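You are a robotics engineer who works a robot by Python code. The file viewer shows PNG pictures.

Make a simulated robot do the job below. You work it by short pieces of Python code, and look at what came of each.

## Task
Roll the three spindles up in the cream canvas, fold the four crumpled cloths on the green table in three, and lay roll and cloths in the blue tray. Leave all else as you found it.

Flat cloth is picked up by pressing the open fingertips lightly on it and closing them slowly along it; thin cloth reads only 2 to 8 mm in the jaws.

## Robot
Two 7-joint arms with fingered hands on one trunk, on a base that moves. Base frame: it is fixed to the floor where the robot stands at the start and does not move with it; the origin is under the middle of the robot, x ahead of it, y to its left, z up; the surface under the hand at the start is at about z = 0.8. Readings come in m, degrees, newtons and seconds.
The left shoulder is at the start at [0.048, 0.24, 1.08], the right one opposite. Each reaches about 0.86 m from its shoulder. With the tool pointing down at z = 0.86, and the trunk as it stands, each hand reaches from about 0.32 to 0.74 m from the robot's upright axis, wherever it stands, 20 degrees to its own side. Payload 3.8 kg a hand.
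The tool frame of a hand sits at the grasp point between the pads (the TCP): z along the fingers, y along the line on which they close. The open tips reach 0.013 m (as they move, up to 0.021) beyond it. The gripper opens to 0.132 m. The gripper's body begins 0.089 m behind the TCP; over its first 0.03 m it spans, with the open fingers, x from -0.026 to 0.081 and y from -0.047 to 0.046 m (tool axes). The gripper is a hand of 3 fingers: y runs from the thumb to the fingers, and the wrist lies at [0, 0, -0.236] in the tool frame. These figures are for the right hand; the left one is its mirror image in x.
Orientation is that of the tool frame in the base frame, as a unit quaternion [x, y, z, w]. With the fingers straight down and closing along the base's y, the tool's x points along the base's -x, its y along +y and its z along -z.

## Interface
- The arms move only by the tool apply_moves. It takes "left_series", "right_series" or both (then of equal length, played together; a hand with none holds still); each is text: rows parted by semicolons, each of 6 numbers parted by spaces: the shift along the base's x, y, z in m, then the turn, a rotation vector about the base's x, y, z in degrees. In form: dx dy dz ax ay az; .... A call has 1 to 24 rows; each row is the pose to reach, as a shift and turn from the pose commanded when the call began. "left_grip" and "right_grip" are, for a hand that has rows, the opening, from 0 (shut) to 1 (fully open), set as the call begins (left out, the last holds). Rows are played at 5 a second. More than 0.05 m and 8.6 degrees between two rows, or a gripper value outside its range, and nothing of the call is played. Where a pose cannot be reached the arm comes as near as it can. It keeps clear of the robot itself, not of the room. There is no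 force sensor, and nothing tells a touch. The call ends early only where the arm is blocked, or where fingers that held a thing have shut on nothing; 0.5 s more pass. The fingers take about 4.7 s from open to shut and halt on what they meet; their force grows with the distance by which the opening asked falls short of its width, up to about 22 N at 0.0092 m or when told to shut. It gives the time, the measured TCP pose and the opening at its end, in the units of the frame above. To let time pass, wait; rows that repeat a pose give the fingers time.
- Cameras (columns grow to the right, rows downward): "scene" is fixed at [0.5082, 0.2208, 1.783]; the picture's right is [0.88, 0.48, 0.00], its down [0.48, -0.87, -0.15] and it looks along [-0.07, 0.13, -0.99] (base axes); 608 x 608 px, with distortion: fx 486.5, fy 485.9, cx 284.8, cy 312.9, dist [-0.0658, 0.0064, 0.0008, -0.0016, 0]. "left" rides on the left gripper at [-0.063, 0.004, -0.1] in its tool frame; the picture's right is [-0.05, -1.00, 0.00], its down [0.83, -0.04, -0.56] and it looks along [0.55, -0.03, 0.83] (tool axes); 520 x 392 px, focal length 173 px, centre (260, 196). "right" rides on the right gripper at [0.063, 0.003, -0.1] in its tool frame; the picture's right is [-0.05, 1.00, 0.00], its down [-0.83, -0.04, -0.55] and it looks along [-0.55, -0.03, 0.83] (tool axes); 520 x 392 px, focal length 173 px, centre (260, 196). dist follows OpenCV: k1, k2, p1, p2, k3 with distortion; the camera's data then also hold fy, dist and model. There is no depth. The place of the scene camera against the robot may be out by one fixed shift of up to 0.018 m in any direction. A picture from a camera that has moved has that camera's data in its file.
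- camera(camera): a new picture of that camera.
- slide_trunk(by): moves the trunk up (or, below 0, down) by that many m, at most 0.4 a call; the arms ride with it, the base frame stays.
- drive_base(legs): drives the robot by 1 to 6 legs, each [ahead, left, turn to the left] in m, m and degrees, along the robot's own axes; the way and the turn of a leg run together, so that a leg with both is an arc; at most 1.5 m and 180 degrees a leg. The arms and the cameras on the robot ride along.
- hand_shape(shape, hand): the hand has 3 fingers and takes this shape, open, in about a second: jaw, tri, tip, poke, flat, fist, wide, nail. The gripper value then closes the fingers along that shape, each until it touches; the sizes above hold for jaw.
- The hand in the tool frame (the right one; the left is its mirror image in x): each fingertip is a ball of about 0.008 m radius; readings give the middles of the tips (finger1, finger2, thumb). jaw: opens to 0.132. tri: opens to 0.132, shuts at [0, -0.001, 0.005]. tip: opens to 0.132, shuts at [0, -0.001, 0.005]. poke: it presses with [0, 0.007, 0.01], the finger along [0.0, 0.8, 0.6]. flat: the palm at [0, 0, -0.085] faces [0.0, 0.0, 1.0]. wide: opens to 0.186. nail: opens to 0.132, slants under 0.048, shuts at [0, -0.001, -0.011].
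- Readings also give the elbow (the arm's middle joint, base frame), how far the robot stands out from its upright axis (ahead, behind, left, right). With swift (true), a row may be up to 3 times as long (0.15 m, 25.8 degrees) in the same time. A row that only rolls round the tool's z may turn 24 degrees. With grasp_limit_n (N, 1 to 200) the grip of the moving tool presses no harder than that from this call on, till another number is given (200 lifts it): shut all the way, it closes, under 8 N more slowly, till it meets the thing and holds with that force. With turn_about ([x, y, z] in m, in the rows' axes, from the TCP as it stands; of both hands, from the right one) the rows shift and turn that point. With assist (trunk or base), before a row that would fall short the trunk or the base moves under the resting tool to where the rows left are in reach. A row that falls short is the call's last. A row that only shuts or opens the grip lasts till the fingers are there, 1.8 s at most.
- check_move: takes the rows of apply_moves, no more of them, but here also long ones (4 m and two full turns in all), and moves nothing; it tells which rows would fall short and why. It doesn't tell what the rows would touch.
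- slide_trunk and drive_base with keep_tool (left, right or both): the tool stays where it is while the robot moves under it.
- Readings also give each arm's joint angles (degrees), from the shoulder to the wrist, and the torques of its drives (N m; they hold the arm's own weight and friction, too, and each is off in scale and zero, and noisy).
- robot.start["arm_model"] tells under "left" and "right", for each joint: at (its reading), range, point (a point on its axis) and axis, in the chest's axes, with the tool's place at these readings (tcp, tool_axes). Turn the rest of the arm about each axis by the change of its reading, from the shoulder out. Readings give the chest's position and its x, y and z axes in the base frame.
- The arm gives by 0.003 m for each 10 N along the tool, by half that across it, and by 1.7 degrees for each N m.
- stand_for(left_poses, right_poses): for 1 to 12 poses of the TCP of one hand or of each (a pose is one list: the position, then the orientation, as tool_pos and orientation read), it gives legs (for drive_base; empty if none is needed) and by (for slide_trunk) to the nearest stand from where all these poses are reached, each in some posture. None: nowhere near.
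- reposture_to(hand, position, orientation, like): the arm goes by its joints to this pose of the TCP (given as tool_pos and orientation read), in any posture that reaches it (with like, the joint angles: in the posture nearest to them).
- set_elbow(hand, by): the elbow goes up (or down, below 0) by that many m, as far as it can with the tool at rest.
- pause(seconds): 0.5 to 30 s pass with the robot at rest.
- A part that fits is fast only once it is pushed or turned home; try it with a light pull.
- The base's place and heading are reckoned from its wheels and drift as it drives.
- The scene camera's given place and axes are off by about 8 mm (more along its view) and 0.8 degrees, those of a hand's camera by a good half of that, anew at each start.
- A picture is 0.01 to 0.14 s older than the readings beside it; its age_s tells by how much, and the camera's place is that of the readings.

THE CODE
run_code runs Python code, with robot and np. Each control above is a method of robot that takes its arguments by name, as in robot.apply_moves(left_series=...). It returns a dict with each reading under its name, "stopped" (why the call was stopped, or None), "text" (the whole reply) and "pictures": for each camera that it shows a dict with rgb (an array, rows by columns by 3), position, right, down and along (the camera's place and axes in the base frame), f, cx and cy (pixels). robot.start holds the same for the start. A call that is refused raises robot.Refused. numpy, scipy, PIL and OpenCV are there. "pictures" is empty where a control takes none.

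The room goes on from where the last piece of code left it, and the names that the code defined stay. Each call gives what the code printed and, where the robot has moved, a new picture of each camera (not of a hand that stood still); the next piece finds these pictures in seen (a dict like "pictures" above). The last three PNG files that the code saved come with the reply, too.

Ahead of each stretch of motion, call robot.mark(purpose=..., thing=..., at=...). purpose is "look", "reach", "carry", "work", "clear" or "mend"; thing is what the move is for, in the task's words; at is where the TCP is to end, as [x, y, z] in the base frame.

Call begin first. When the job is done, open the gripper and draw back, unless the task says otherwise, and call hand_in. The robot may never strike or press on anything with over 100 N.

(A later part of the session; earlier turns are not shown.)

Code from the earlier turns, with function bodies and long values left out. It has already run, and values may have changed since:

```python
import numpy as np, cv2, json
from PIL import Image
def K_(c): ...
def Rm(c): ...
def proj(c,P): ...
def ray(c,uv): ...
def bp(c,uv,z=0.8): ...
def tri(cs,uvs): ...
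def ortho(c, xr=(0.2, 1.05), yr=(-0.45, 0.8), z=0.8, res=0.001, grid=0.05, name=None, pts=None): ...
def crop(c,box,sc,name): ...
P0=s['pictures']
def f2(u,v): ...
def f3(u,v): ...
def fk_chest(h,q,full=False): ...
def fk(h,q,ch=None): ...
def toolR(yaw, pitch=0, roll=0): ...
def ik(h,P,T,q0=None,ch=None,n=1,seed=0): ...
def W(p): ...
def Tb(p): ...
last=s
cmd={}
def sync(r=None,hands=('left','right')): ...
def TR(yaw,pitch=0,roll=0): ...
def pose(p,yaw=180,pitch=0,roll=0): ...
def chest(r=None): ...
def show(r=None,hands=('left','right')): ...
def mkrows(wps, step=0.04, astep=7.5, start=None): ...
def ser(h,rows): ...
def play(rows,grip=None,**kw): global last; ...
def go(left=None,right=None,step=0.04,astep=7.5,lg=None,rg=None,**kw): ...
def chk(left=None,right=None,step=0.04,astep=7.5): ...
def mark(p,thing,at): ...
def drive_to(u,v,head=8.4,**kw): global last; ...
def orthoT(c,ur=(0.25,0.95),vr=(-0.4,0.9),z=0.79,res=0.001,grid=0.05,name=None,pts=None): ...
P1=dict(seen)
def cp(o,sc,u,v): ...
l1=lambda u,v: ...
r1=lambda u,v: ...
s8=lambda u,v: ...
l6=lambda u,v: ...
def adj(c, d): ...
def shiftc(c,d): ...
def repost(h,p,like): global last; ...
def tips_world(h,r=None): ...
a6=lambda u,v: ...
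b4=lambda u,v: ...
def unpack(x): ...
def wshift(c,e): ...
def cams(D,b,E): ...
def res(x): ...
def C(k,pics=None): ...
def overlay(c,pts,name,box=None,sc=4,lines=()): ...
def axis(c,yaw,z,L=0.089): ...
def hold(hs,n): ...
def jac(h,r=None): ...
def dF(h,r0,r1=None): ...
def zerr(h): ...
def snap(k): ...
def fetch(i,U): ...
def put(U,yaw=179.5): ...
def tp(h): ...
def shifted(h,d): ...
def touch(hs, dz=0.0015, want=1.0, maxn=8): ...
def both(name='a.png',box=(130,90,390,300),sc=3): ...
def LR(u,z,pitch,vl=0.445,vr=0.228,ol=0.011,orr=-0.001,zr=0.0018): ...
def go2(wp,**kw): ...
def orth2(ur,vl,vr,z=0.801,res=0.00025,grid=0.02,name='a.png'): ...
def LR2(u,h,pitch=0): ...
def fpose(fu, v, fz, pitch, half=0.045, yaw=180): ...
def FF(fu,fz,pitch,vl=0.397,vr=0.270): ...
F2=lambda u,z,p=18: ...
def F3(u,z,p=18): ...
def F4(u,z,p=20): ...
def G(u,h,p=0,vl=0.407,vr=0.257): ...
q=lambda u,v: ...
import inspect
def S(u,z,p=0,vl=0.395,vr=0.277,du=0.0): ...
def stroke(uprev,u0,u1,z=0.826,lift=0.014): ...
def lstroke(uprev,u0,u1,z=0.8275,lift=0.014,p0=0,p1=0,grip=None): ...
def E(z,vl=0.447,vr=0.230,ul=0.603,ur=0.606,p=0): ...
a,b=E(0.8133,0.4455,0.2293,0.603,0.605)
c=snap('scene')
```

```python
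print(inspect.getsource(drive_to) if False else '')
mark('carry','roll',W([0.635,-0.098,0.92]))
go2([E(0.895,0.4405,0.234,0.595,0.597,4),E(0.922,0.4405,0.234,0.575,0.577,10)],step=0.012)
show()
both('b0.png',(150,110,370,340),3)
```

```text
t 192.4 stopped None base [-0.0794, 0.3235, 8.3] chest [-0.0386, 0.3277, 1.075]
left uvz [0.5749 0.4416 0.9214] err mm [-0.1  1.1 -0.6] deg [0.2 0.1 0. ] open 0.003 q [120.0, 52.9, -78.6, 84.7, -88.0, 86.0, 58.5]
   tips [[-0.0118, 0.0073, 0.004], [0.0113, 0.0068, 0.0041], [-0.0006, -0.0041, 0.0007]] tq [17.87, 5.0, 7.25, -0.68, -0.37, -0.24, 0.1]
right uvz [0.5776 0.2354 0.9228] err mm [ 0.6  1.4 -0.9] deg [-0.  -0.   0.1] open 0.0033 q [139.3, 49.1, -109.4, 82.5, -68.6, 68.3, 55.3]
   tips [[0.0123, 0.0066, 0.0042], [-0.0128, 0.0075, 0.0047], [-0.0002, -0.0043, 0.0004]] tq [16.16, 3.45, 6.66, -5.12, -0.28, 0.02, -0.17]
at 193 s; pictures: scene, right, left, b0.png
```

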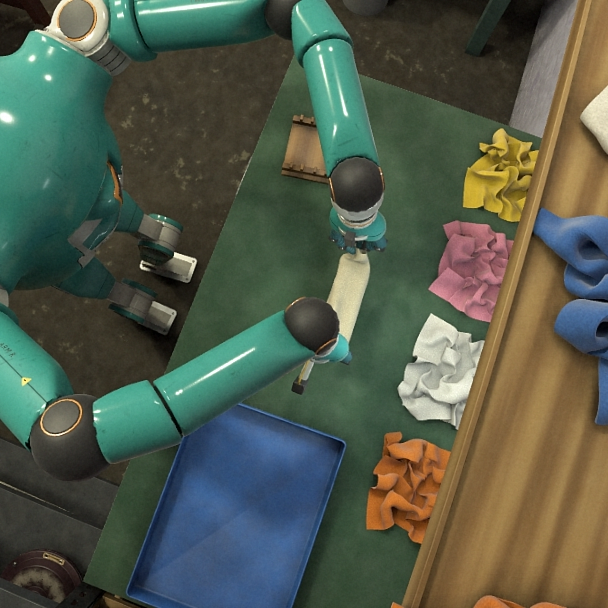

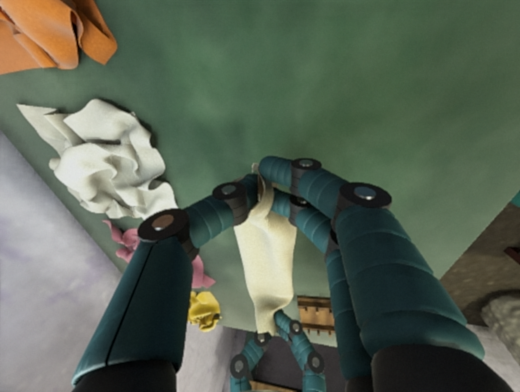

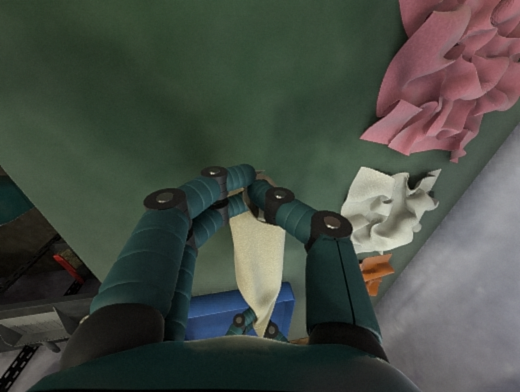

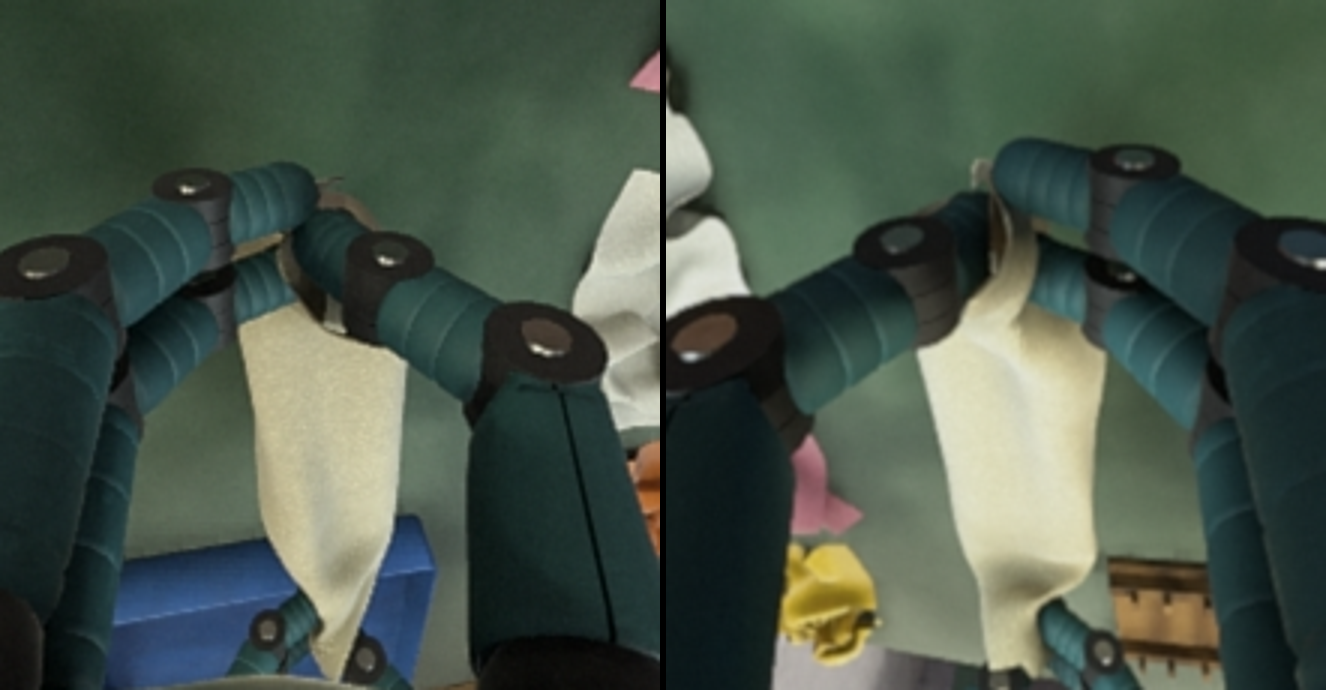

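```python
PA={'left':snap('left'),'right':snap('right')}
r=drive_to(0.025,-0.06)
show()
c=snap('scene')
orthoT(c,(0.35,0.75),(-0.33,0.15),0.844,0.0005,0.02,'s.png')
orth2((0.55,0.72),(-0.04,0.14),(-0.32,-0.14),0.844,0.0003,0.02,'o.png')
```

```text
t 199.8 stopped stopped in leg 1: the robot was blocked (the scanner: something stands in an arm's way); the commanded pose is now the measured one base [0.0057, 0.0384, 8.5] chest [0.0459, 0.0454, 1.0748]
left uvz [0.617  0.1506 0.9213] err mm [0. 0. 0.] deg [0. 0. 0.] open 0.003 q [119.9, 53.0, -78.5, 84.7, -88.0, 85.8, 58.5]
   tips [[-0.0118, 0.0073, 0.004], [0.0113, 0.0068, 0.0041], [-0.0006, -0.0041, 0.0007]] tq [18.34, 4.29, 7.6, -0.89, -0.29, -0.17, 0.06]
right uvz [ 0.62   -0.0553  0.9231] err mm [0. 0. 0.] deg [0. 0. 0.] open 0.0033 q [139.3, 49.1, -109.4, 82.5, -68.5, 68.4, 55.2]
   tips [[0.0123, 0.0066, 0.0042], [-0.0128, 0.0075, 0.0047], [-0.0002, -0.0043, 0.0004]] tq [16.48, 4.11, 7.13, -4.79, -0.37, -0.2, -0.11]
at 200 s; pictures: scene, right, left, s.png, o.png
```

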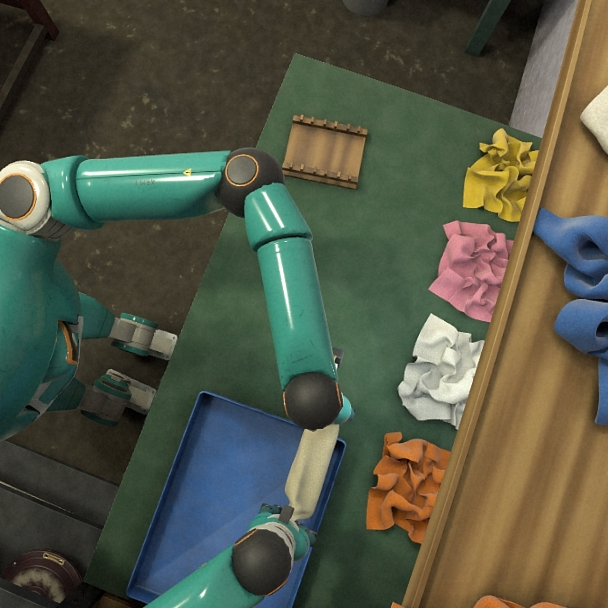

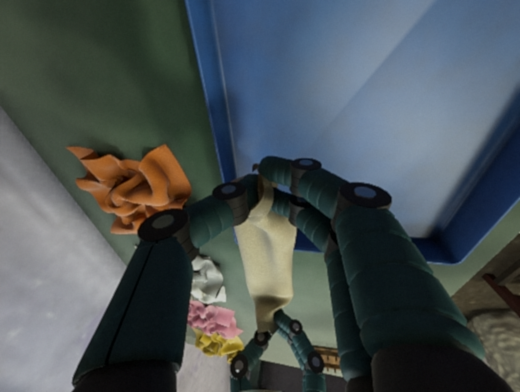

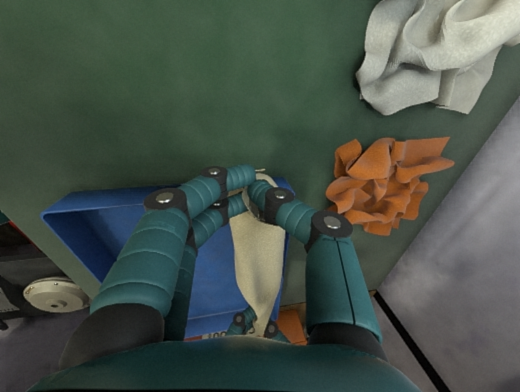

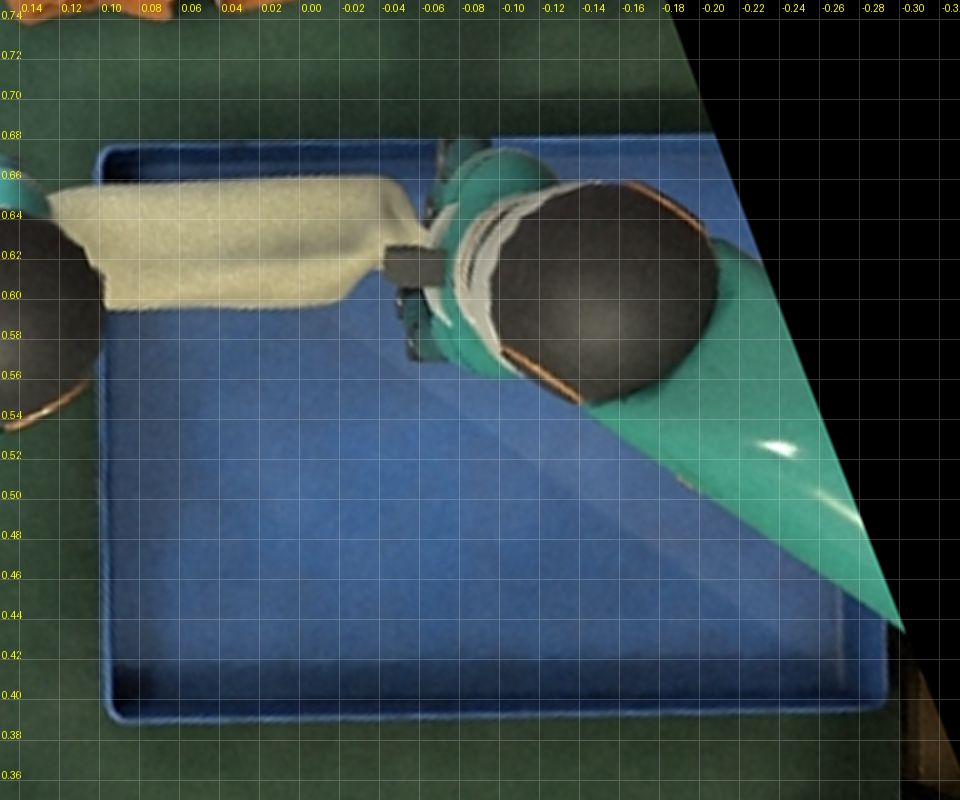

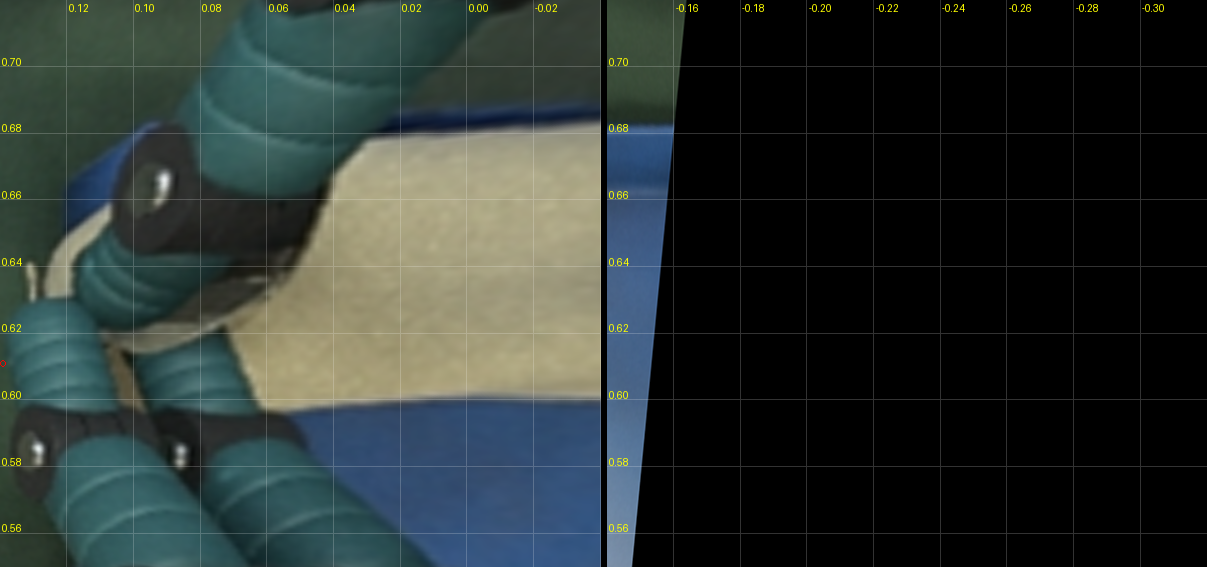

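```python
print(r['text'][:2500])
c=snap('left'); crop(c,(0,150,520,392),3,'l.png')
crop(PA['left'],(0,150,520,392),3,'l2.png')
print(type(P0), P0.keys() if hasattr(P0,'keys') else None)
crop(P0['scene'],(0,380,608,608),2,'s0.png')
```

```text
time_s: 199.8
left_tool_pos: [0.5884, 0.2391, 0.9213]
left_orientation: [0.755, -0.65, 0.058, -0.066]
left_opening: 0.003
left_shape: jaw
left_fingertips: [[-0.0118, 0.0073, 0.004], [0.0113, 0.0068, 0.0041], [-0.0006, -0.0041, 0.0007]]
left_joint angles: [119.9, 53.0, -78.5, 84.7, -88.0, 85.8, 58.5]
left_joint torques: [18.34, 4.29, 7.6, -0.89, -0.29, -0.17, 0.06]
left_elbow: [0.333, 0.4419, 1.1429]
right_tool_pos: [0.6214, 0.0359, 0.9231]
right_orientation: [0.756, -0.649, 0.056, -0.065]
right_opening: 0.0033
right_shape: jaw
right_fingertips: [[0.0123, 0.0066, 0.0042], [-0.0128, 0.0075, 0.0047], [-0.0002, -0.0043, 0.0004]]
right_joint angles: [139.3, 49.1, -109.4, 82.5, -68.5, 68.4, 55.2]
right_joint torques: [16.48, 4.11, 7.13, -4.79, -0.37, -0.2, -0.11]
right_elbow: [0.4179, -0.2122, 1.223]
trunk travel left (down, up): [-0.376, 0.106]
robot x, y, heading: [0.0057, 0.0384, 8.5]
stands out: [0.66, 0.28, 0.41, 0.39]
chest position: [0.0459, 0.0454, 1.0748]
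chest axes: [[0.8832, 0.1329, -0.4497], [-0.1488, 0.9889, 0.0], [0.4447, 0.0669, 0.8932]]
stopped in leg 1: the robot was blocked (the scanner: something stands in an arm's way); the commanded pose is now the measured one
<class 'dict'> dict_keys(['scene', 'right', 'left'])
at 200 s; pictures: l.png, l2.png, s0.png
```

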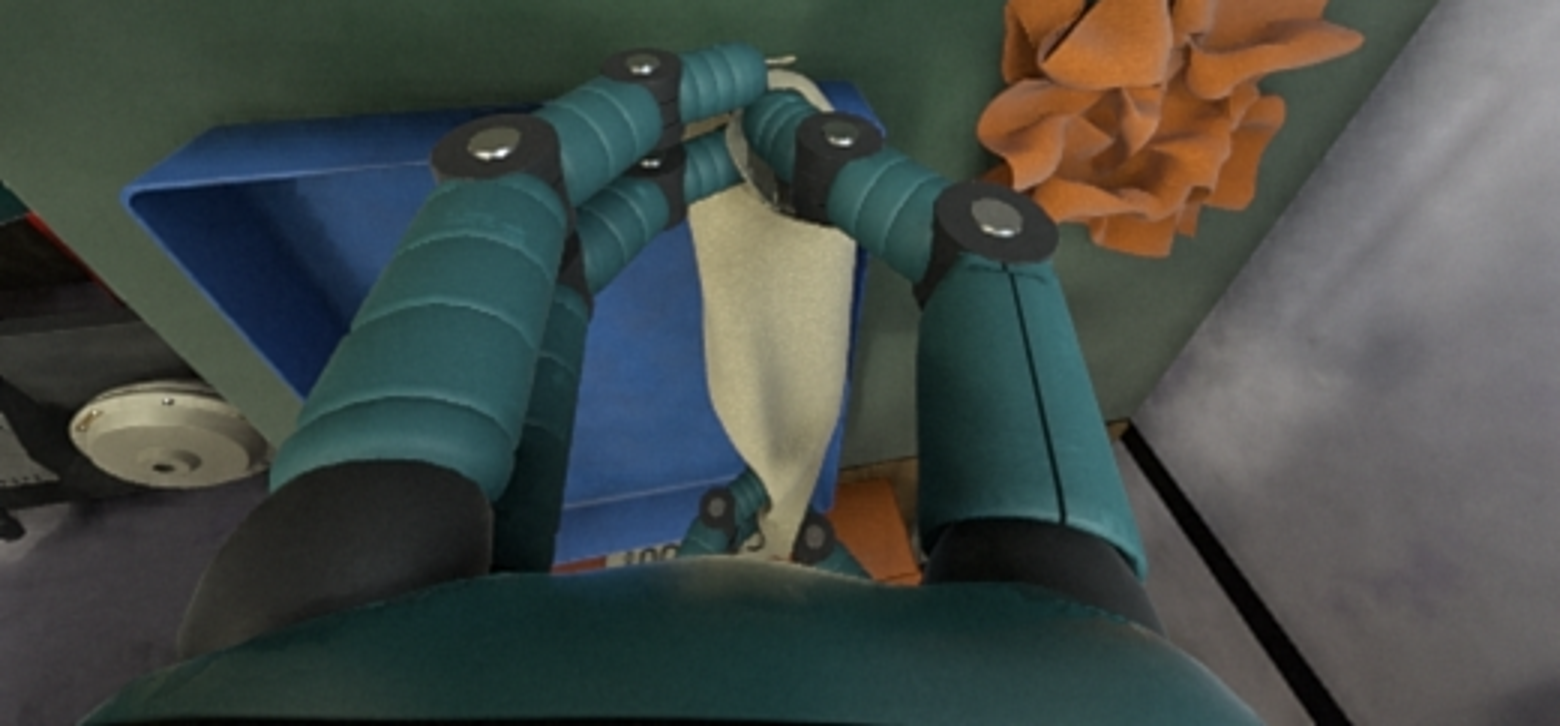

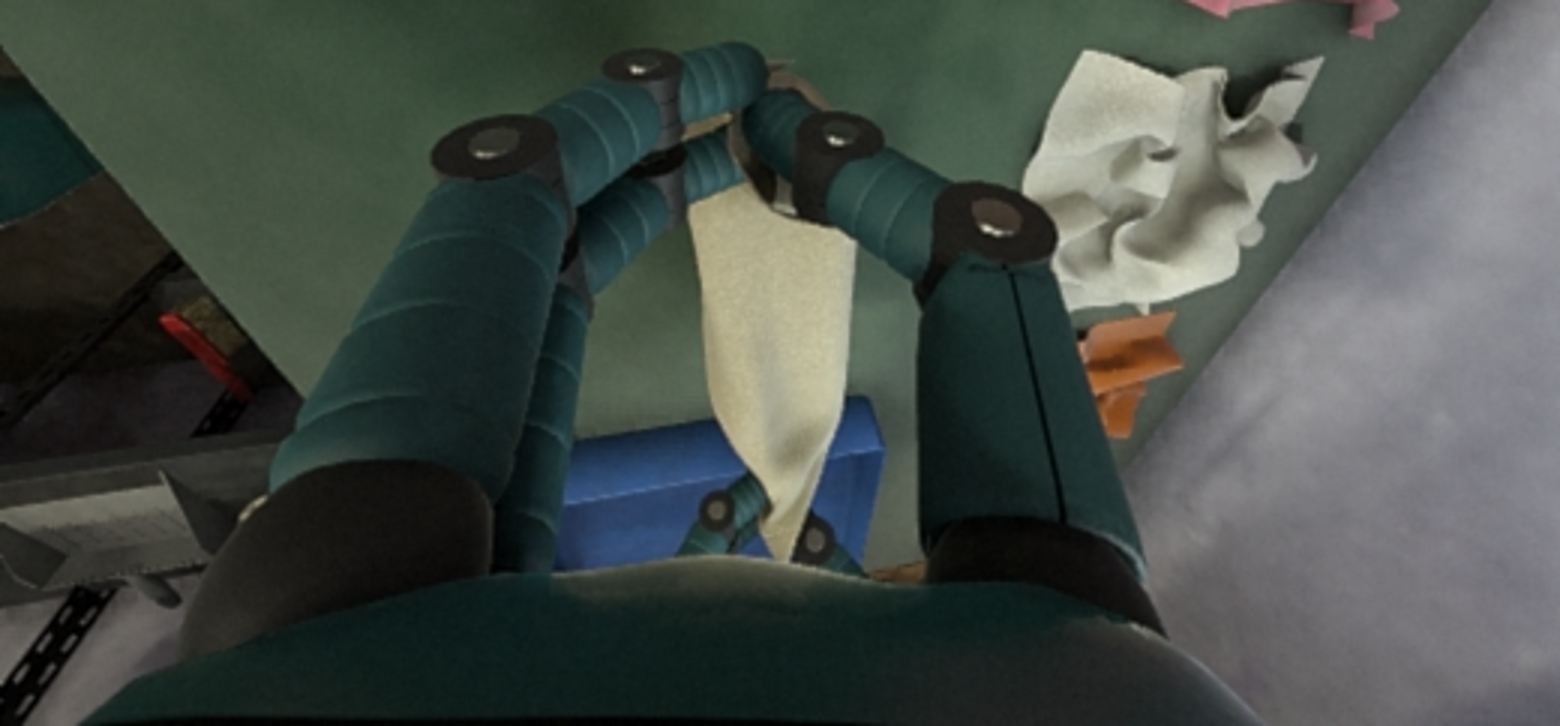

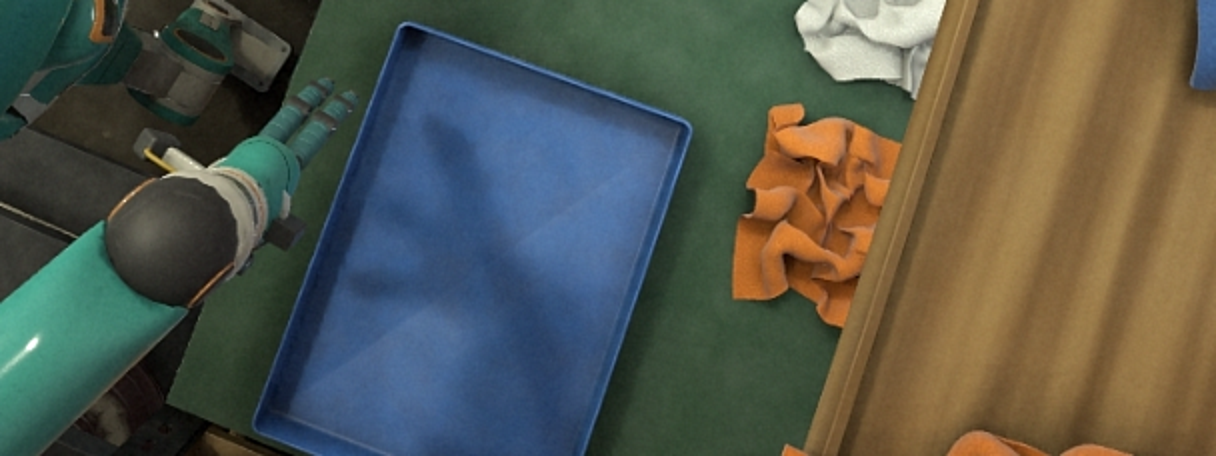

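```python
ims=[Image.fromarray(P[k]['rgb']) for P in (P0,P1) for k in ('left','right') if k in P]
Wd=Image.new('RGB',(1040,784))
for i,I in enumerate(ims): Wd.paste(I,((i%2)*520,(i//2)*392))
Wd=Wd.resize((1560,1176),Image.BICUBIC); Wd.save('p.png')
c=snap('scene'); 
I=Image.fromarray(c['rgb']).crop((0,480,200,608)).resize((1400,896),Image.BICUBIC)
I=Image.fromarray((np.clip((np.array(I)/255.)**0.6,0,1)*255).astype('uint8')); I.save('s0.png')
for P in (P0,P1):
    for k in ('left','right'):
        if k in P: print(k,np.round(Tb(P[k]['position']),3),np.round(P[k]['along'],2))
print(robot.start['right_elbow'] if 'right_elbow' in robot.start else list(robot.start.keys()))
print(robot.start['text'][:1500])
```

```text
left [0.453 0.408 1.105] [-0.55 -0.04 -0.83]
right [ 0.305 -0.036  1.059] [ 0.55 -0.02 -0.83]
left [0.357 0.799 1.105] [-0.54 -0.12 -0.83]
right [0.276 0.338 1.059] [ 0.55  0.06 -0.83]
[0.286, -0.2379, 1.348]
time_s: 0.0
left_tool_pos: [0.3248, 0.465, 1.0045]
left_orientation: [-0.003, 1.0, -0.002, 0.001]
left_opening: 0.1317
left_shape: jaw
left_fingertips: [[-0.0117, 0.0742, 0.0047], [0.0118, 0.0743, 0.0055], [0.0001, -0.0748, 0.0046]]
left_joint angles: [-54.1, 94.6, 99.4, 113.1, -69.1, 102.9, -66.5]
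left_joint torques: [1.3, 0.32, 5.75, -1.44, -0.02, -0.04, 0.06]
left_elbow: [0.0491, 0.553, 1.1629]
right_tool_pos: [0.3705, 0.0067, 0.9587]
right_orientation: [-0.001, 1.0, 0.004, 0.0]
right_opening: 0.1317
right_shape: jaw
right_fingertips: [[0.0107, 0.0738, 0.0048], [-0.012, 0.0742, 0.0049], [-0.0003, -0.0747, 0.0041]]
right_joint angles: [169.5, 39.7, -121.1, 114.3, -40.8, 54.5, 164.9]
right_joint torques: [10.28, 3.93, 3.81, -4.81, -0.13, 0.01, -0.13]
right_elbow: [0.286, -0.2379, 1.348]
trunk travel left (down, up): [-0.375, 0.107]
robot x, y, heading: [0.0015, 0.0029, 0.0]
stands out: [0.42, 0.28, 0.62, 0.31]
chest position: [0.0411, 0.0001, 1.0743]
chest axes: [[0.8928, 0.0, -0.4505], [0.0, 1.0, 0.0], [0.4505, 0.0, 0.8928]]
at 200 s; pictures: p.png, s0.png
```

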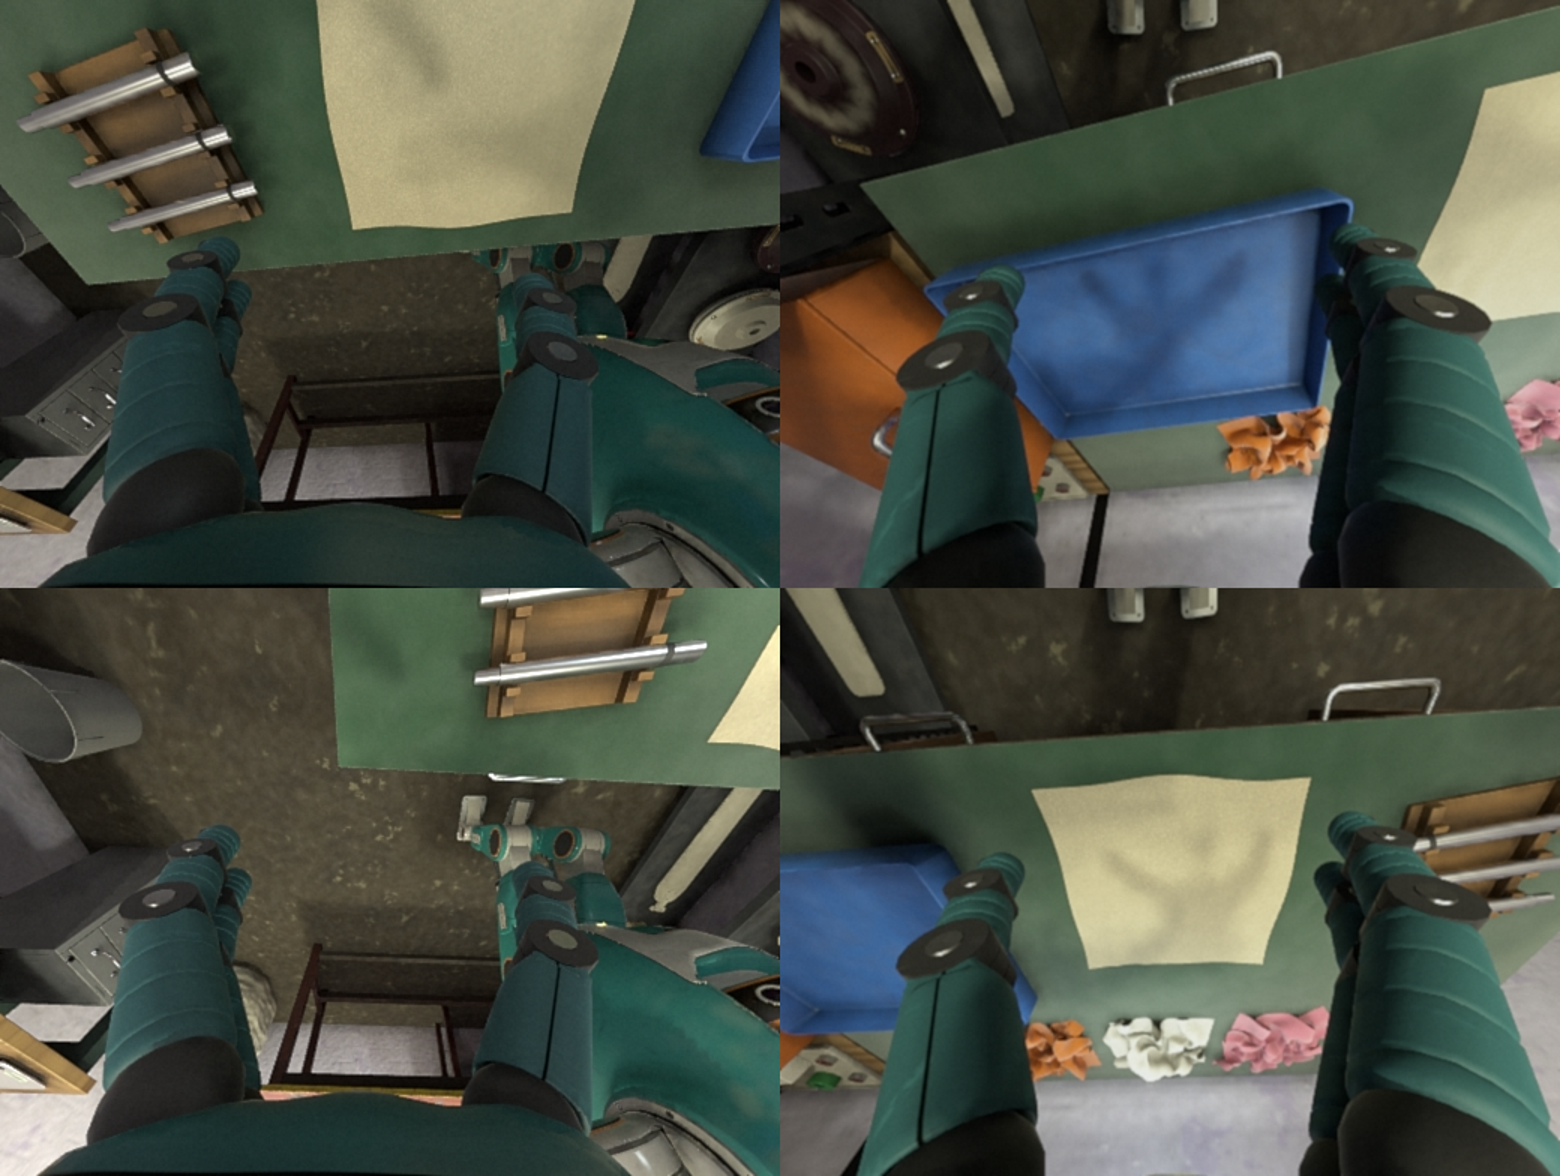

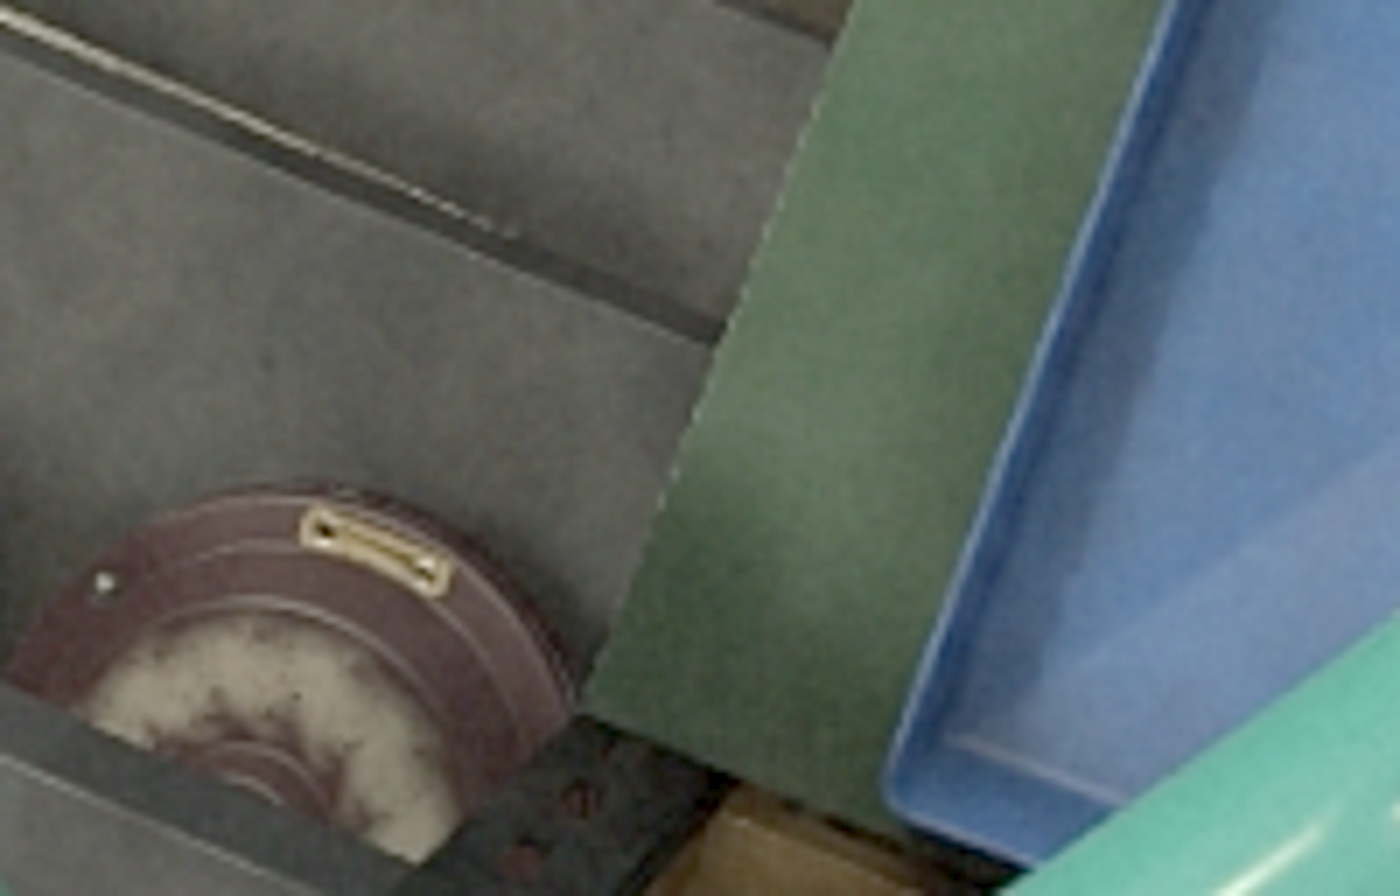

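```python
c=snap('scene')
for px in [(82.9,582.1),(104.3,590.7),(57,608),(92,608)]:
    print(px,[np.round(Tb(bp(c,px,z)),3) for z in (0.8,0.85,0.9)])
am=robot.start['arm_model']
print([ (j['range']) for j in am['right']['joints']] if 'joints' in am['right'] else am['right'])
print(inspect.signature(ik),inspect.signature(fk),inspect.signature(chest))
import dis
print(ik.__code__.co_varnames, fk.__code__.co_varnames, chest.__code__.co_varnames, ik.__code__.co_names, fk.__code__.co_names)
print(last.keys() if hasattr(last,'keys') else type(last))
```

```text
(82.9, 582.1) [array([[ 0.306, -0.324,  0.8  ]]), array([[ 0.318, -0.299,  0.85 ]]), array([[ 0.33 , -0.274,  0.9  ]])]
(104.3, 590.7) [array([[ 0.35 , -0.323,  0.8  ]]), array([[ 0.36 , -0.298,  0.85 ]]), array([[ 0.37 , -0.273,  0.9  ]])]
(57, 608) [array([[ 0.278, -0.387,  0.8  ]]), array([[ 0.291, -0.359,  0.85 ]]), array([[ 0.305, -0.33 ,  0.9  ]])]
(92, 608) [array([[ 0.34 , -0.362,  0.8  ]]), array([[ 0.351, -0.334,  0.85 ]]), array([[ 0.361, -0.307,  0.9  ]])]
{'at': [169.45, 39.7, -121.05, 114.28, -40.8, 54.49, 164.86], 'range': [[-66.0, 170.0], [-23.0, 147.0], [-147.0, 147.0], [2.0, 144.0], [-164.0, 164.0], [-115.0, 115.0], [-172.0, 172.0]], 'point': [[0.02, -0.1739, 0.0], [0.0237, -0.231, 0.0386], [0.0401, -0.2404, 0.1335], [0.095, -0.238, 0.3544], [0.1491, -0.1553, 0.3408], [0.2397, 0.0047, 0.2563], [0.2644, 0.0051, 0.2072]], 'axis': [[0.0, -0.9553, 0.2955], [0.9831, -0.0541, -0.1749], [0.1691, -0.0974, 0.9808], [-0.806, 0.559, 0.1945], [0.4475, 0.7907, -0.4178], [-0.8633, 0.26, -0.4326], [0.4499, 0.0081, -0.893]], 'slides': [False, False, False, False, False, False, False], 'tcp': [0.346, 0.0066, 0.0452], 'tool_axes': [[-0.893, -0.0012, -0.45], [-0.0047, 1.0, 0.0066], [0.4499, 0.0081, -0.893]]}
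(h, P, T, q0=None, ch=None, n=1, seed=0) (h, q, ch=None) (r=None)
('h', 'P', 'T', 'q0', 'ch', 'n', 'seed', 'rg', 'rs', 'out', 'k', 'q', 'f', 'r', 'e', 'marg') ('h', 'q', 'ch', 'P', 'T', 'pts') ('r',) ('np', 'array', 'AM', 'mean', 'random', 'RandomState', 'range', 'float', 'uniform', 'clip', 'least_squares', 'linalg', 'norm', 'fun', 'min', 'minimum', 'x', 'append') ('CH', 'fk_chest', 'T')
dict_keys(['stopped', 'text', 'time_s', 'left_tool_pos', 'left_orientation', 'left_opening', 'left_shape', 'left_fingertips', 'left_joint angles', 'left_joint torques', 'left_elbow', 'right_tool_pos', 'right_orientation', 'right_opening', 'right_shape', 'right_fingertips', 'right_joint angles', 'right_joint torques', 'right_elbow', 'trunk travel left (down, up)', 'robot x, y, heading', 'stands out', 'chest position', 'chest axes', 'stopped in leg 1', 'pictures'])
at 200 s; pictures: none, as the robot has not moved
```

```python
q=np.array(last['right_joint angles'])
out=fk('right',q); print(type(out),len(out)); print([np.round(o,3) for o in out])
print(type(cmd['right']), cmd['right'])
res=ik('right',*pose([0.635,-0.16,0.84],180,18),q0=q) if False else None
ps=pose([0.635,-0.16,0.84],180,18); print(ps)
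```

```text
<class 'tuple'> 3
[array([ 0.608, -0.095,  0.921]), array([[ 0.002, -0.986,  0.17 ],
       [-1.   , -0.002, -0.   ],
       [ 0.001, -0.17 , -0.985]]), array([[ 0.059, -0.174,  1.065],
       [ 0.086, -0.232,  1.09 ],
       [ 0.168, -0.263,  1.132],
       [ 0.372, -0.31 ,  1.222],
       [ 0.45 , -0.249,  1.21 ],
       [ 0.568, -0.095,  1.154],
       [ 0.578, -0.095,  1.1  ]])]
<class 'tuple'> (array([0.6214, 0.0359, 0.9231]), array([[ 1.51409162e-01, -9.73912557e-01,  1.69025436e-01],
       [-9.88471130e-01, -1.49231375e-01,  2.55894922e-02],
       [ 3.01970407e-04, -1.70951247e-01, -9.85279443e-01]]))
(array([ 0.65156122, -0.06552085,  0.84      ]), array([[ 1.46083029e-01, -9.40853899e-01,  3.05701963e-01],
       [-9.89272333e-01, -1.38933216e-01,  4.51421384e-02],
       [-3.78436673e-17, -3.09016994e-01, -9.51056516e-01]]))
at 200 s; pictures: none, as the robot has not moved
```

```python
from scipy.optimize import least_squares
from scipy.spatial.transform import Rotation as Rot
RG={h:np.array(robot.start['arm_model'][h]['range']) for h in ('left','right')}
def basep():
    x,y,hd=last['robot x, y, heading']; b=Tb([x,y,0]); return np.array(b).ravel()[:2],hd
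def local_pose(ps,b):
    P,T=ps; Pt=np.array(Tb(P)).ravel()-np.array([b[0],b[1],0]); R=Rot.from_euler('z',-8.4,degrees=True).as_matrix()
    return Pt,R@T
def ik_el(h,ps,b,ez,q0):
    P,T=local_pose(ps,b)
    def f(q):
        p,t,pts=fk(h,q)
        return np.r_[(p-P)*100,Rot.from_matrix(t@T.T).as_rotvec()*20,(pts[3][2]-ez)*30]
    r=least_squares(f,np.clip(q0,RG[h][:,0]+.1,RG[h][:,1]-.1),bounds=(RG[h][:,0],RG[h][:,1]))
    p,t,pts=fk(h,r.x)
    return r.x,np.linalg.norm(r.fun[:6]),pts+np.array([b[0],b[1],0])
b,hd=basep(); print(b,hd)
for name,ps in [('now',cmd['right']),('mid',pose([0.635,-0.16,0.92],180,12)),('down',pose([0.635,-0.16,0.835],180,18))]:
    for ez in (1.22,1.25,1.27,1.29,1.31):
        x,e,pts=ik_el('right',ps,b,ez,q)
        print(name,ez,np.round(x),round(e,2),np.round(pts[3],3))
```

```text
[0.01124844 0.03715538] 8.5
now 1.22 [ 139.   49. -108.   82.  -69.   69.   55.] 0.0 [ 0.384 -0.272  1.22 ]
now 1.25 [ 146.   46. -122.   82.  -59.   62.   51.] 0.0 [ 0.373 -0.251  1.25 ]
now 1.27 [ 152.   42. -131.   82.  -50.   56.   47.] 0.0 [ 0.365 -0.229  1.27 ]
now 1.29 [ 157.   36. -143.   82.  -36.   50.   39.] 0.0 [ 0.353 -0.197  1.29 ]
now 1.31 [ 159.   34. -147.   82.  -31.   49.   36.] 0.12 [ 0.348 -0.186  1.296]
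mid 1.22 [ 139.   62. -113.   86.  -71.   65.   46.] 0.0 [ 0.357 -0.339  1.22 ]
mid 1.25 [ 147.   58. -127.   86.  -62.   58.   43.] 0.0 [ 0.351 -0.317  1.25 ]
mid 1.27 [ 152.   54. -137.   86.  -53.   53.   38.] 0.0 [ 0.347 -0.296  1.27 ]
mid 1.29 [ 157.   49. -147.   85.  -43.   48.   33.] 0.01 [ 0.343 -0.269  1.288]
mid 1.31 [ 157.   49. -147.   86.  -43.   48.   33.] 0.14 [ 0.342 -0.27   1.289]
down 1.22 [ 140.   57. -130.   94.  -78.   43.   57.] 0.0 [ 0.366 -0.32   1.22 ]
down 1.25 [ 148.   50. -145.   93.  -65.   33.   52.] 0.0 [ 0.365 -0.281  1.25 ]
down 1.27 [ 149.   48. -147.   94.  -62.   32.   51.] 0.1 [ 0.365 -0.273  1.255]
down 1.29 [ 149.   49. -147.   94.  -63.   32.   51.] 0.22 [ 0.364 -0.273  1.256]
down 1.31 [ 150.   49. -147.   94.  -63.   32.   52.] 0.34 [ 0.363 -0.273  1.257]
at 200 s; pictures: none, as the robot has not moved
```

```python
def local_pose2(ps,st):
    P,T=ps; R=Rot.from_euler('z',-st[2],degrees=True).as_matrix()
    Pt=R@(np.array(Tb(P)).ravel()-np.array([st[0],st[1],0]))
    return Pt,R@Rot.from_euler('z',-8.4,degrees=True).as_matrix()@T
def track(h,q0,P1,T1,n=25):
    q=np.array(q0,float); P0_,T0_,_=fk(h,q); rv=Rot.from_matrix(T1@T0_.T).as_rotvec(); path=[]
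    for i in range(1,n+1):
        P=P0_+(P1-P0_)*i/n; T=Rot.from_rotvec(rv*i/n).as_matrix()@T0_
        for it in range(4):
            p,t,pts=fk(h,q); e=np.r_[P-p,Rot.from_matrix(T@t.T).as_rotvec()*0.3]
            J=np.zeros((6,7))
            for j in range(7):
                d=q.copy(); d[j]+=0.1; p2,t2,_=fk(h,d); J[:,j]=np.r_[p2-p,Rot.from_matrix(t2@t.T).as_rotvec()*0.3]/0.1
            q=np.clip(q+J.T@np.linalg.solve(J@J.T+1e-8*np.eye(6),e),RG[h][:,0],RG[h][:,1])
        path.append(fk(h,q)[2])
    p,t,pts=fk(h,q)
    return q,np.linalg.norm(p-P1),path
def toT(pts,st):
    R=Rot.from_euler('z',st[2],degrees=True).as_matrix(); return pts@R.T+np.array([st[0],st[1],0])
qs={h:np.array(last[h+'_joint angles']) for h in ('left','right')}
for st in [(0.03,0.20,-15),(0.03,0.22,-20),(0.02,0.25,-20),(0.0,0.25,-25),(0.03,0.28,-20)]:
    print('stand',st)
    for nm,u,z,p in [('far',0.635,0.835,18),('farhi',0.635,0.92,12),('near',0.455,0.82,0),('nearhi',0.455,0.95,0)]:
        s=''
        for h,v in (('left',0.046),('right',-0.16)):
            q,e,path=track(h,qs[h],*local_pose2(pose([u,v,z],180,p),st),n=10)
            s+=f" | {h[0]} {np.round(q).astype(int)} e{e*1000:.0f} el{np.round(toT(path[-1],st)[3],2)}"
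        print('  ',nm,s)
```

```text
stand (0.03, 0.2, -15)
   far  | l [ 118   33  -85   75 -102   79   85] e0 el[0.49 0.33 1.1 ] | r [ 126   57 -110   78  -77   52   29] e0 el[ 0.3  -0.25  1.16]
   farhi  | l [125  34 -81  68 -90  88  76] e0 el[0.48 0.33 1.14] | r [ 132   55 -106   68  -68   69   21] e0 el[ 0.3  -0.23  1.19]
   near  | l [116  34 -82  97 -88  83 103] e0 el[0.49 0.34 1.09] | r [ 132   72 -116  107  -75   62   38] e0 el[ 0.23 -0.3   1.19]
   nearhi  | l [128  37 -76  95 -75  92 101] e0 el[0.48 0.34 1.17] | r [ 144   77 -110  104  -65   79   34] e0 el[ 0.2  -0.3   1.23]
stand (0.03, 0.22, -20)
   far  | l [ 117   38  -85   78 -102   80   88] e0 el[0.51 0.34 1.1 ] | r [ 124   50 -107   69  -74   54   22] e0 el[ 0.28 -0.23  1.15]
   farhi  | l [124  38 -81  71 -91  88  79] e0 el[0.5  0.33 1.14] | r [ 130   47 -104   57  -66   71   14] e0 el[ 0.29 -0.2   1.18]
   near  | l [115  38 -82  99 -88  82 106] e0 el[0.51 0.34 1.1 ] | r [ 130   66 -114  100  -73   63   32] e0 el[ 0.21 -0.28  1.18]
   nearhi  | l [127  41 -76  96 -75  92 104] e0 el[0.5  0.34 1.17] | r [ 142   70 -109   97  -64   79   28] e0 el[ 0.18 -0.28  1.23]
stand (0.02, 0.25, -20)
   far  | l [ 118   32  -85   68 -101   80   84] e0 el[0.49 0.33 1.1 ] | r [ 122   49 -106   62  -71   56   15] e0 el[ 0.27 -0.2   1.13]
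   farhi  | l [125  32 -81  60 -91  88  75] e0 el[0.48 0.33 1.14] | r [ 128   45 -103   49  -65   73    7] e0 el[ 0.29 -0.17  1.16]
   near  | l [116  33 -82  90 -88  83 103] e0 el[0.49 0.34 1.09] | r [ 129   67 -113   95  -72   64   26] e0 el[ 0.2  -0.26  1.18]
   nearhi  | l [128  36 -76  88 -76  93 100] e0 el[0.48 0.34 1.17] | r [ 140   71 -109   92  -65   80   23] e0 el[ 0.17 -0.25  1.22]
stand (0.0, 0.25, -25)
   far  | l [ 116   39  -85   71 -101   79   84] e0 el[0.49 0.33 1.1 ] | r [ 120   34 -101   40  -68   61    4] e0 el[ 0.27 -0.15  1.1 ]
   farhi  | l [123  39 -81  63 -91  88  75] e0 el[0.48 0.33 1.14] | r [125  22 -99  10 -62  82 -10] e7 el[ 0.29 -0.08  1.12]
   near  | l [114  40 -82  93 -87  82 103] e0 el[0.49 0.34 1.09] | r [ 127   56 -110   84  -69   67   21] e0 el[ 0.19 -0.24  1.16]
   nearhi  | l [126  43 -77  90 -76  93 101] e0 el[0.48 0.34 1.16] | r [ 138   59 -106   81  -63   81   18] e0 el[ 0.17 -0.23  1.22]
stand (0.03, 0.28, -20)
   far  | l [ 119   26  -85   62 -100   80   84] e0 el[0.49 0.33 1.1 ] | r [ 121   53 -105   62  -70   56   11] e0 el[ 0.27 -0.18  1.13]
   farhi  | l [126  26 -81  53 -90  88  74] e0 el[0.48 0.32 1.14] | r [ 127   48 -103   49  -65   73    4] e0 el[ 0.29 -0.15  1.16]
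   near  | l [117  27 -82  84 -87  83 102] e0 el[0.49 0.34 1.09] | r [ 128   71 -114   95  -72   65   22] e0 el[ 0.19 -0.24  1.18]
   nearhi  | l [129  30 -76  82 -76  93 100] e0 el[0.48 0.34 1.16] | r [ 140   74 -110   92  -65   81   19] e0 el[ 0.17 -0.23  1.22]
at 200 s; pictures: none, as the robot has not moved
```

```python
def leg_to(u,v,rel):
    x,y,hd=last['robot x, y, heading']
    tgt=np.array(W([u,v,0])).ravel()[:2]; d=tgt-np.array([x,y]); a=np.radians(hd)
    d=np.array([[np.cos(a),np.sin(a)],[-np.sin(a),np.cos(a)]])@d
    th=np.radians(8.4+rel-hd)
    if abs(th)>1e-3:
        M=np.array([[np.sin(th),-(1-np.cos(th))],[1-np.cos(th),np.sin(th)]])/th; d=np.linalg.solve(M,d)
    return [float(d[0]),float(d[1]),float(np.degrees(th))]
def stand(u,v,rel,**kw):
    global last
    r=robot.drive_base(legs=[leg_to(u,v,rel)],**kw); last=r; sync(); return r
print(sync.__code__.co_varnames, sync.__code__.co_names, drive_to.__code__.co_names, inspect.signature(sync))
print(leg_to(0.02,0.25,-20))
```

```text
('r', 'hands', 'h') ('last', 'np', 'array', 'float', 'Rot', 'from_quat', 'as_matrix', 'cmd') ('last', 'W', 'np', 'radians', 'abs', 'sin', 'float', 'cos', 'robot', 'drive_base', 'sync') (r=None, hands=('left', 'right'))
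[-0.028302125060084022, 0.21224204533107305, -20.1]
at 200 s; pictures: none, as the robot has not moved
```

```python
mark('carry','roll',W([0.635,-0.057,0.92]))
r=stand(0.02,0.25,-20,keep_tool='both')
show(); print(r['right_elbow'],np.round(Tb(r['right_elbow']),3))
both('b0.png',(100,110,420,392),2)
```

```text
t 205.0 stopped None base [-0.0179, 0.2513, -11.3] chest [0.0219, 0.2436, 1.075]
left uvz [0.6165 0.1556 0.9214] err mm [0. 0. 0.] deg [0. 0. 0.] open 0.003 q [120.9, 51.8, -79.4, 85.9, -88.5, 88.5, 80.6]
   tips [[-0.0118, 0.0073, 0.004], [0.0113, 0.0068, 0.0041], [-0.0006, -0.0041, 0.0007]] tq [18.02, 4.54, 7.38, -1.17, -0.29, 0.01, 0.07]
right uvz [ 0.621  -0.0503  0.9231] err mm [0. 0. 0.] deg [0. 0. 0.] open 0.0033 q [132.4, 41.7, -103.2, 60.9, -66.1, 72.6, 22.7]
   tips [[0.0123, 0.0066, 0.0042], [-0.0128, 0.0075, 0.0047], [-0.0002, -0.0043, 0.0004]] tq [18.84, 4.88, 6.26, -4.71, -0.33, -0.21, -0.14]
[0.3131, -0.0949, 1.1849] [ 0.296 -0.14   1.185]
at 205 s; pictures: scene, right, left, b0.png
```

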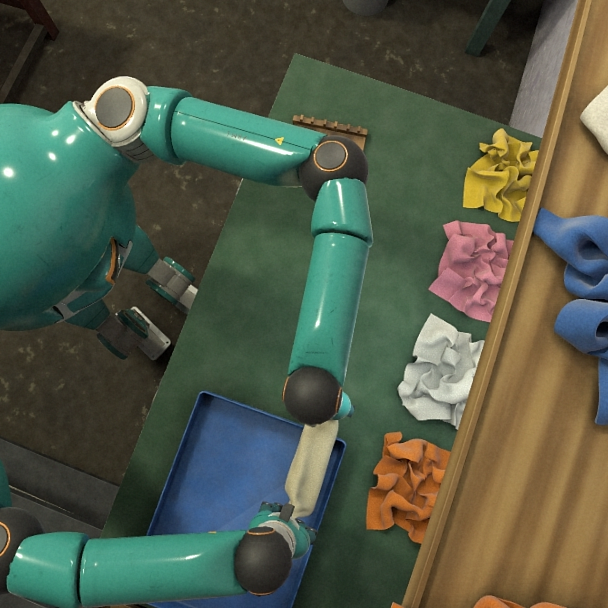

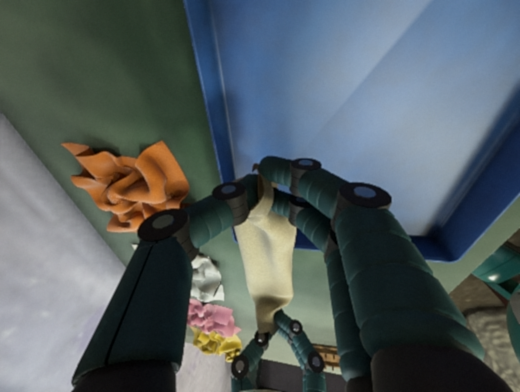

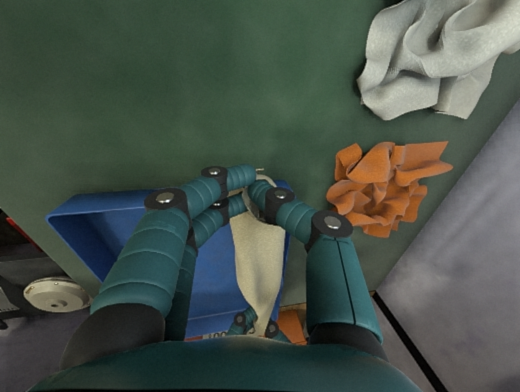

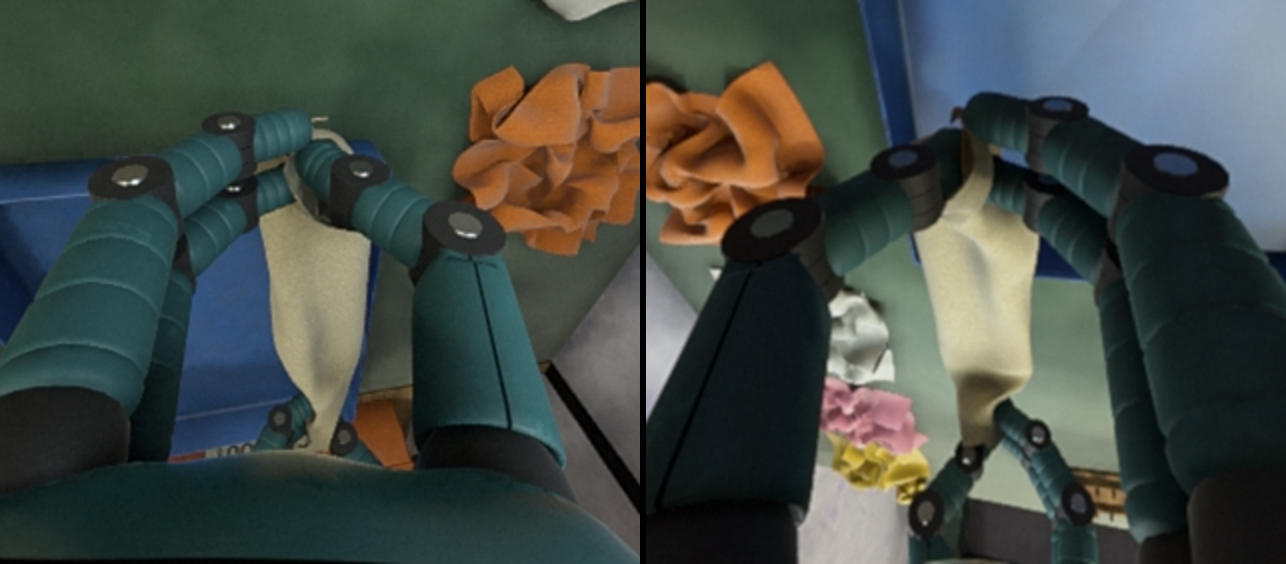

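```python
def R2(u,vc,z,p,half=0.103):
    return (pose([u-0.002,vc+half,z],180,p),pose([u+0.002,vc-half,z+0.0017],180,p))
mark('carry','roll',W([0.627,-0.063,0.83]))
go2([R2(0.630,-0.02,0.92,12),R2(0.637,-0.058,0.908,14),R2(0.638,-0.063,0.885,15)],step=0.014)
show(); print(np.round(Tb(last['right_elbow']),3))
both('b0.png',(100,80,420,392),2)
c=snap('scene')
orthoT(c,(0.35,0.75),(-0.33,0.15),0.85,0.0005,0.02,'s.png')
```

```text
t 207.6 stopped None base [-0.0179, 0.2514, -11.3] chest [0.0217, 0.2435, 1.0751]
left uvz [0.636  0.04   0.8852] err mm [-0.   0.   0.2] deg [-0.   0.3 -0.1] open 0.003 q [121.8, 29.4, -82.5, 60.4, -95.0, 84.3, 77.3]
   tips [[-0.0118, 0.0073, 0.004], [0.0113, 0.0068, 0.0041], [-0.0006, -0.0041, 0.0007]] tq [20.56, 6.05, 6.25, -0.79, -0.43, -0.07, 0.06]
right uvz [ 0.6393 -0.166   0.8866] err mm [-0.7  0.  -0.1] deg [ 0.1 -0.2 -0. ] open 0.0033 q [124.2, 48.3, -101.8, 53.7, -68.5, 66.0, 9.2]
   tips [[0.0123, 0.0066, 0.0042], [-0.0128, 0.0075, 0.0047], [-0.0002, -0.0043, 0.0004]] tq [18.85, 4.51, 6.02, -4.05, -0.25, -0.49, -0.11]
[ 0.28  -0.183  1.149]
at 208 s; pictures: scene, right, left, b0.png, s.png
```

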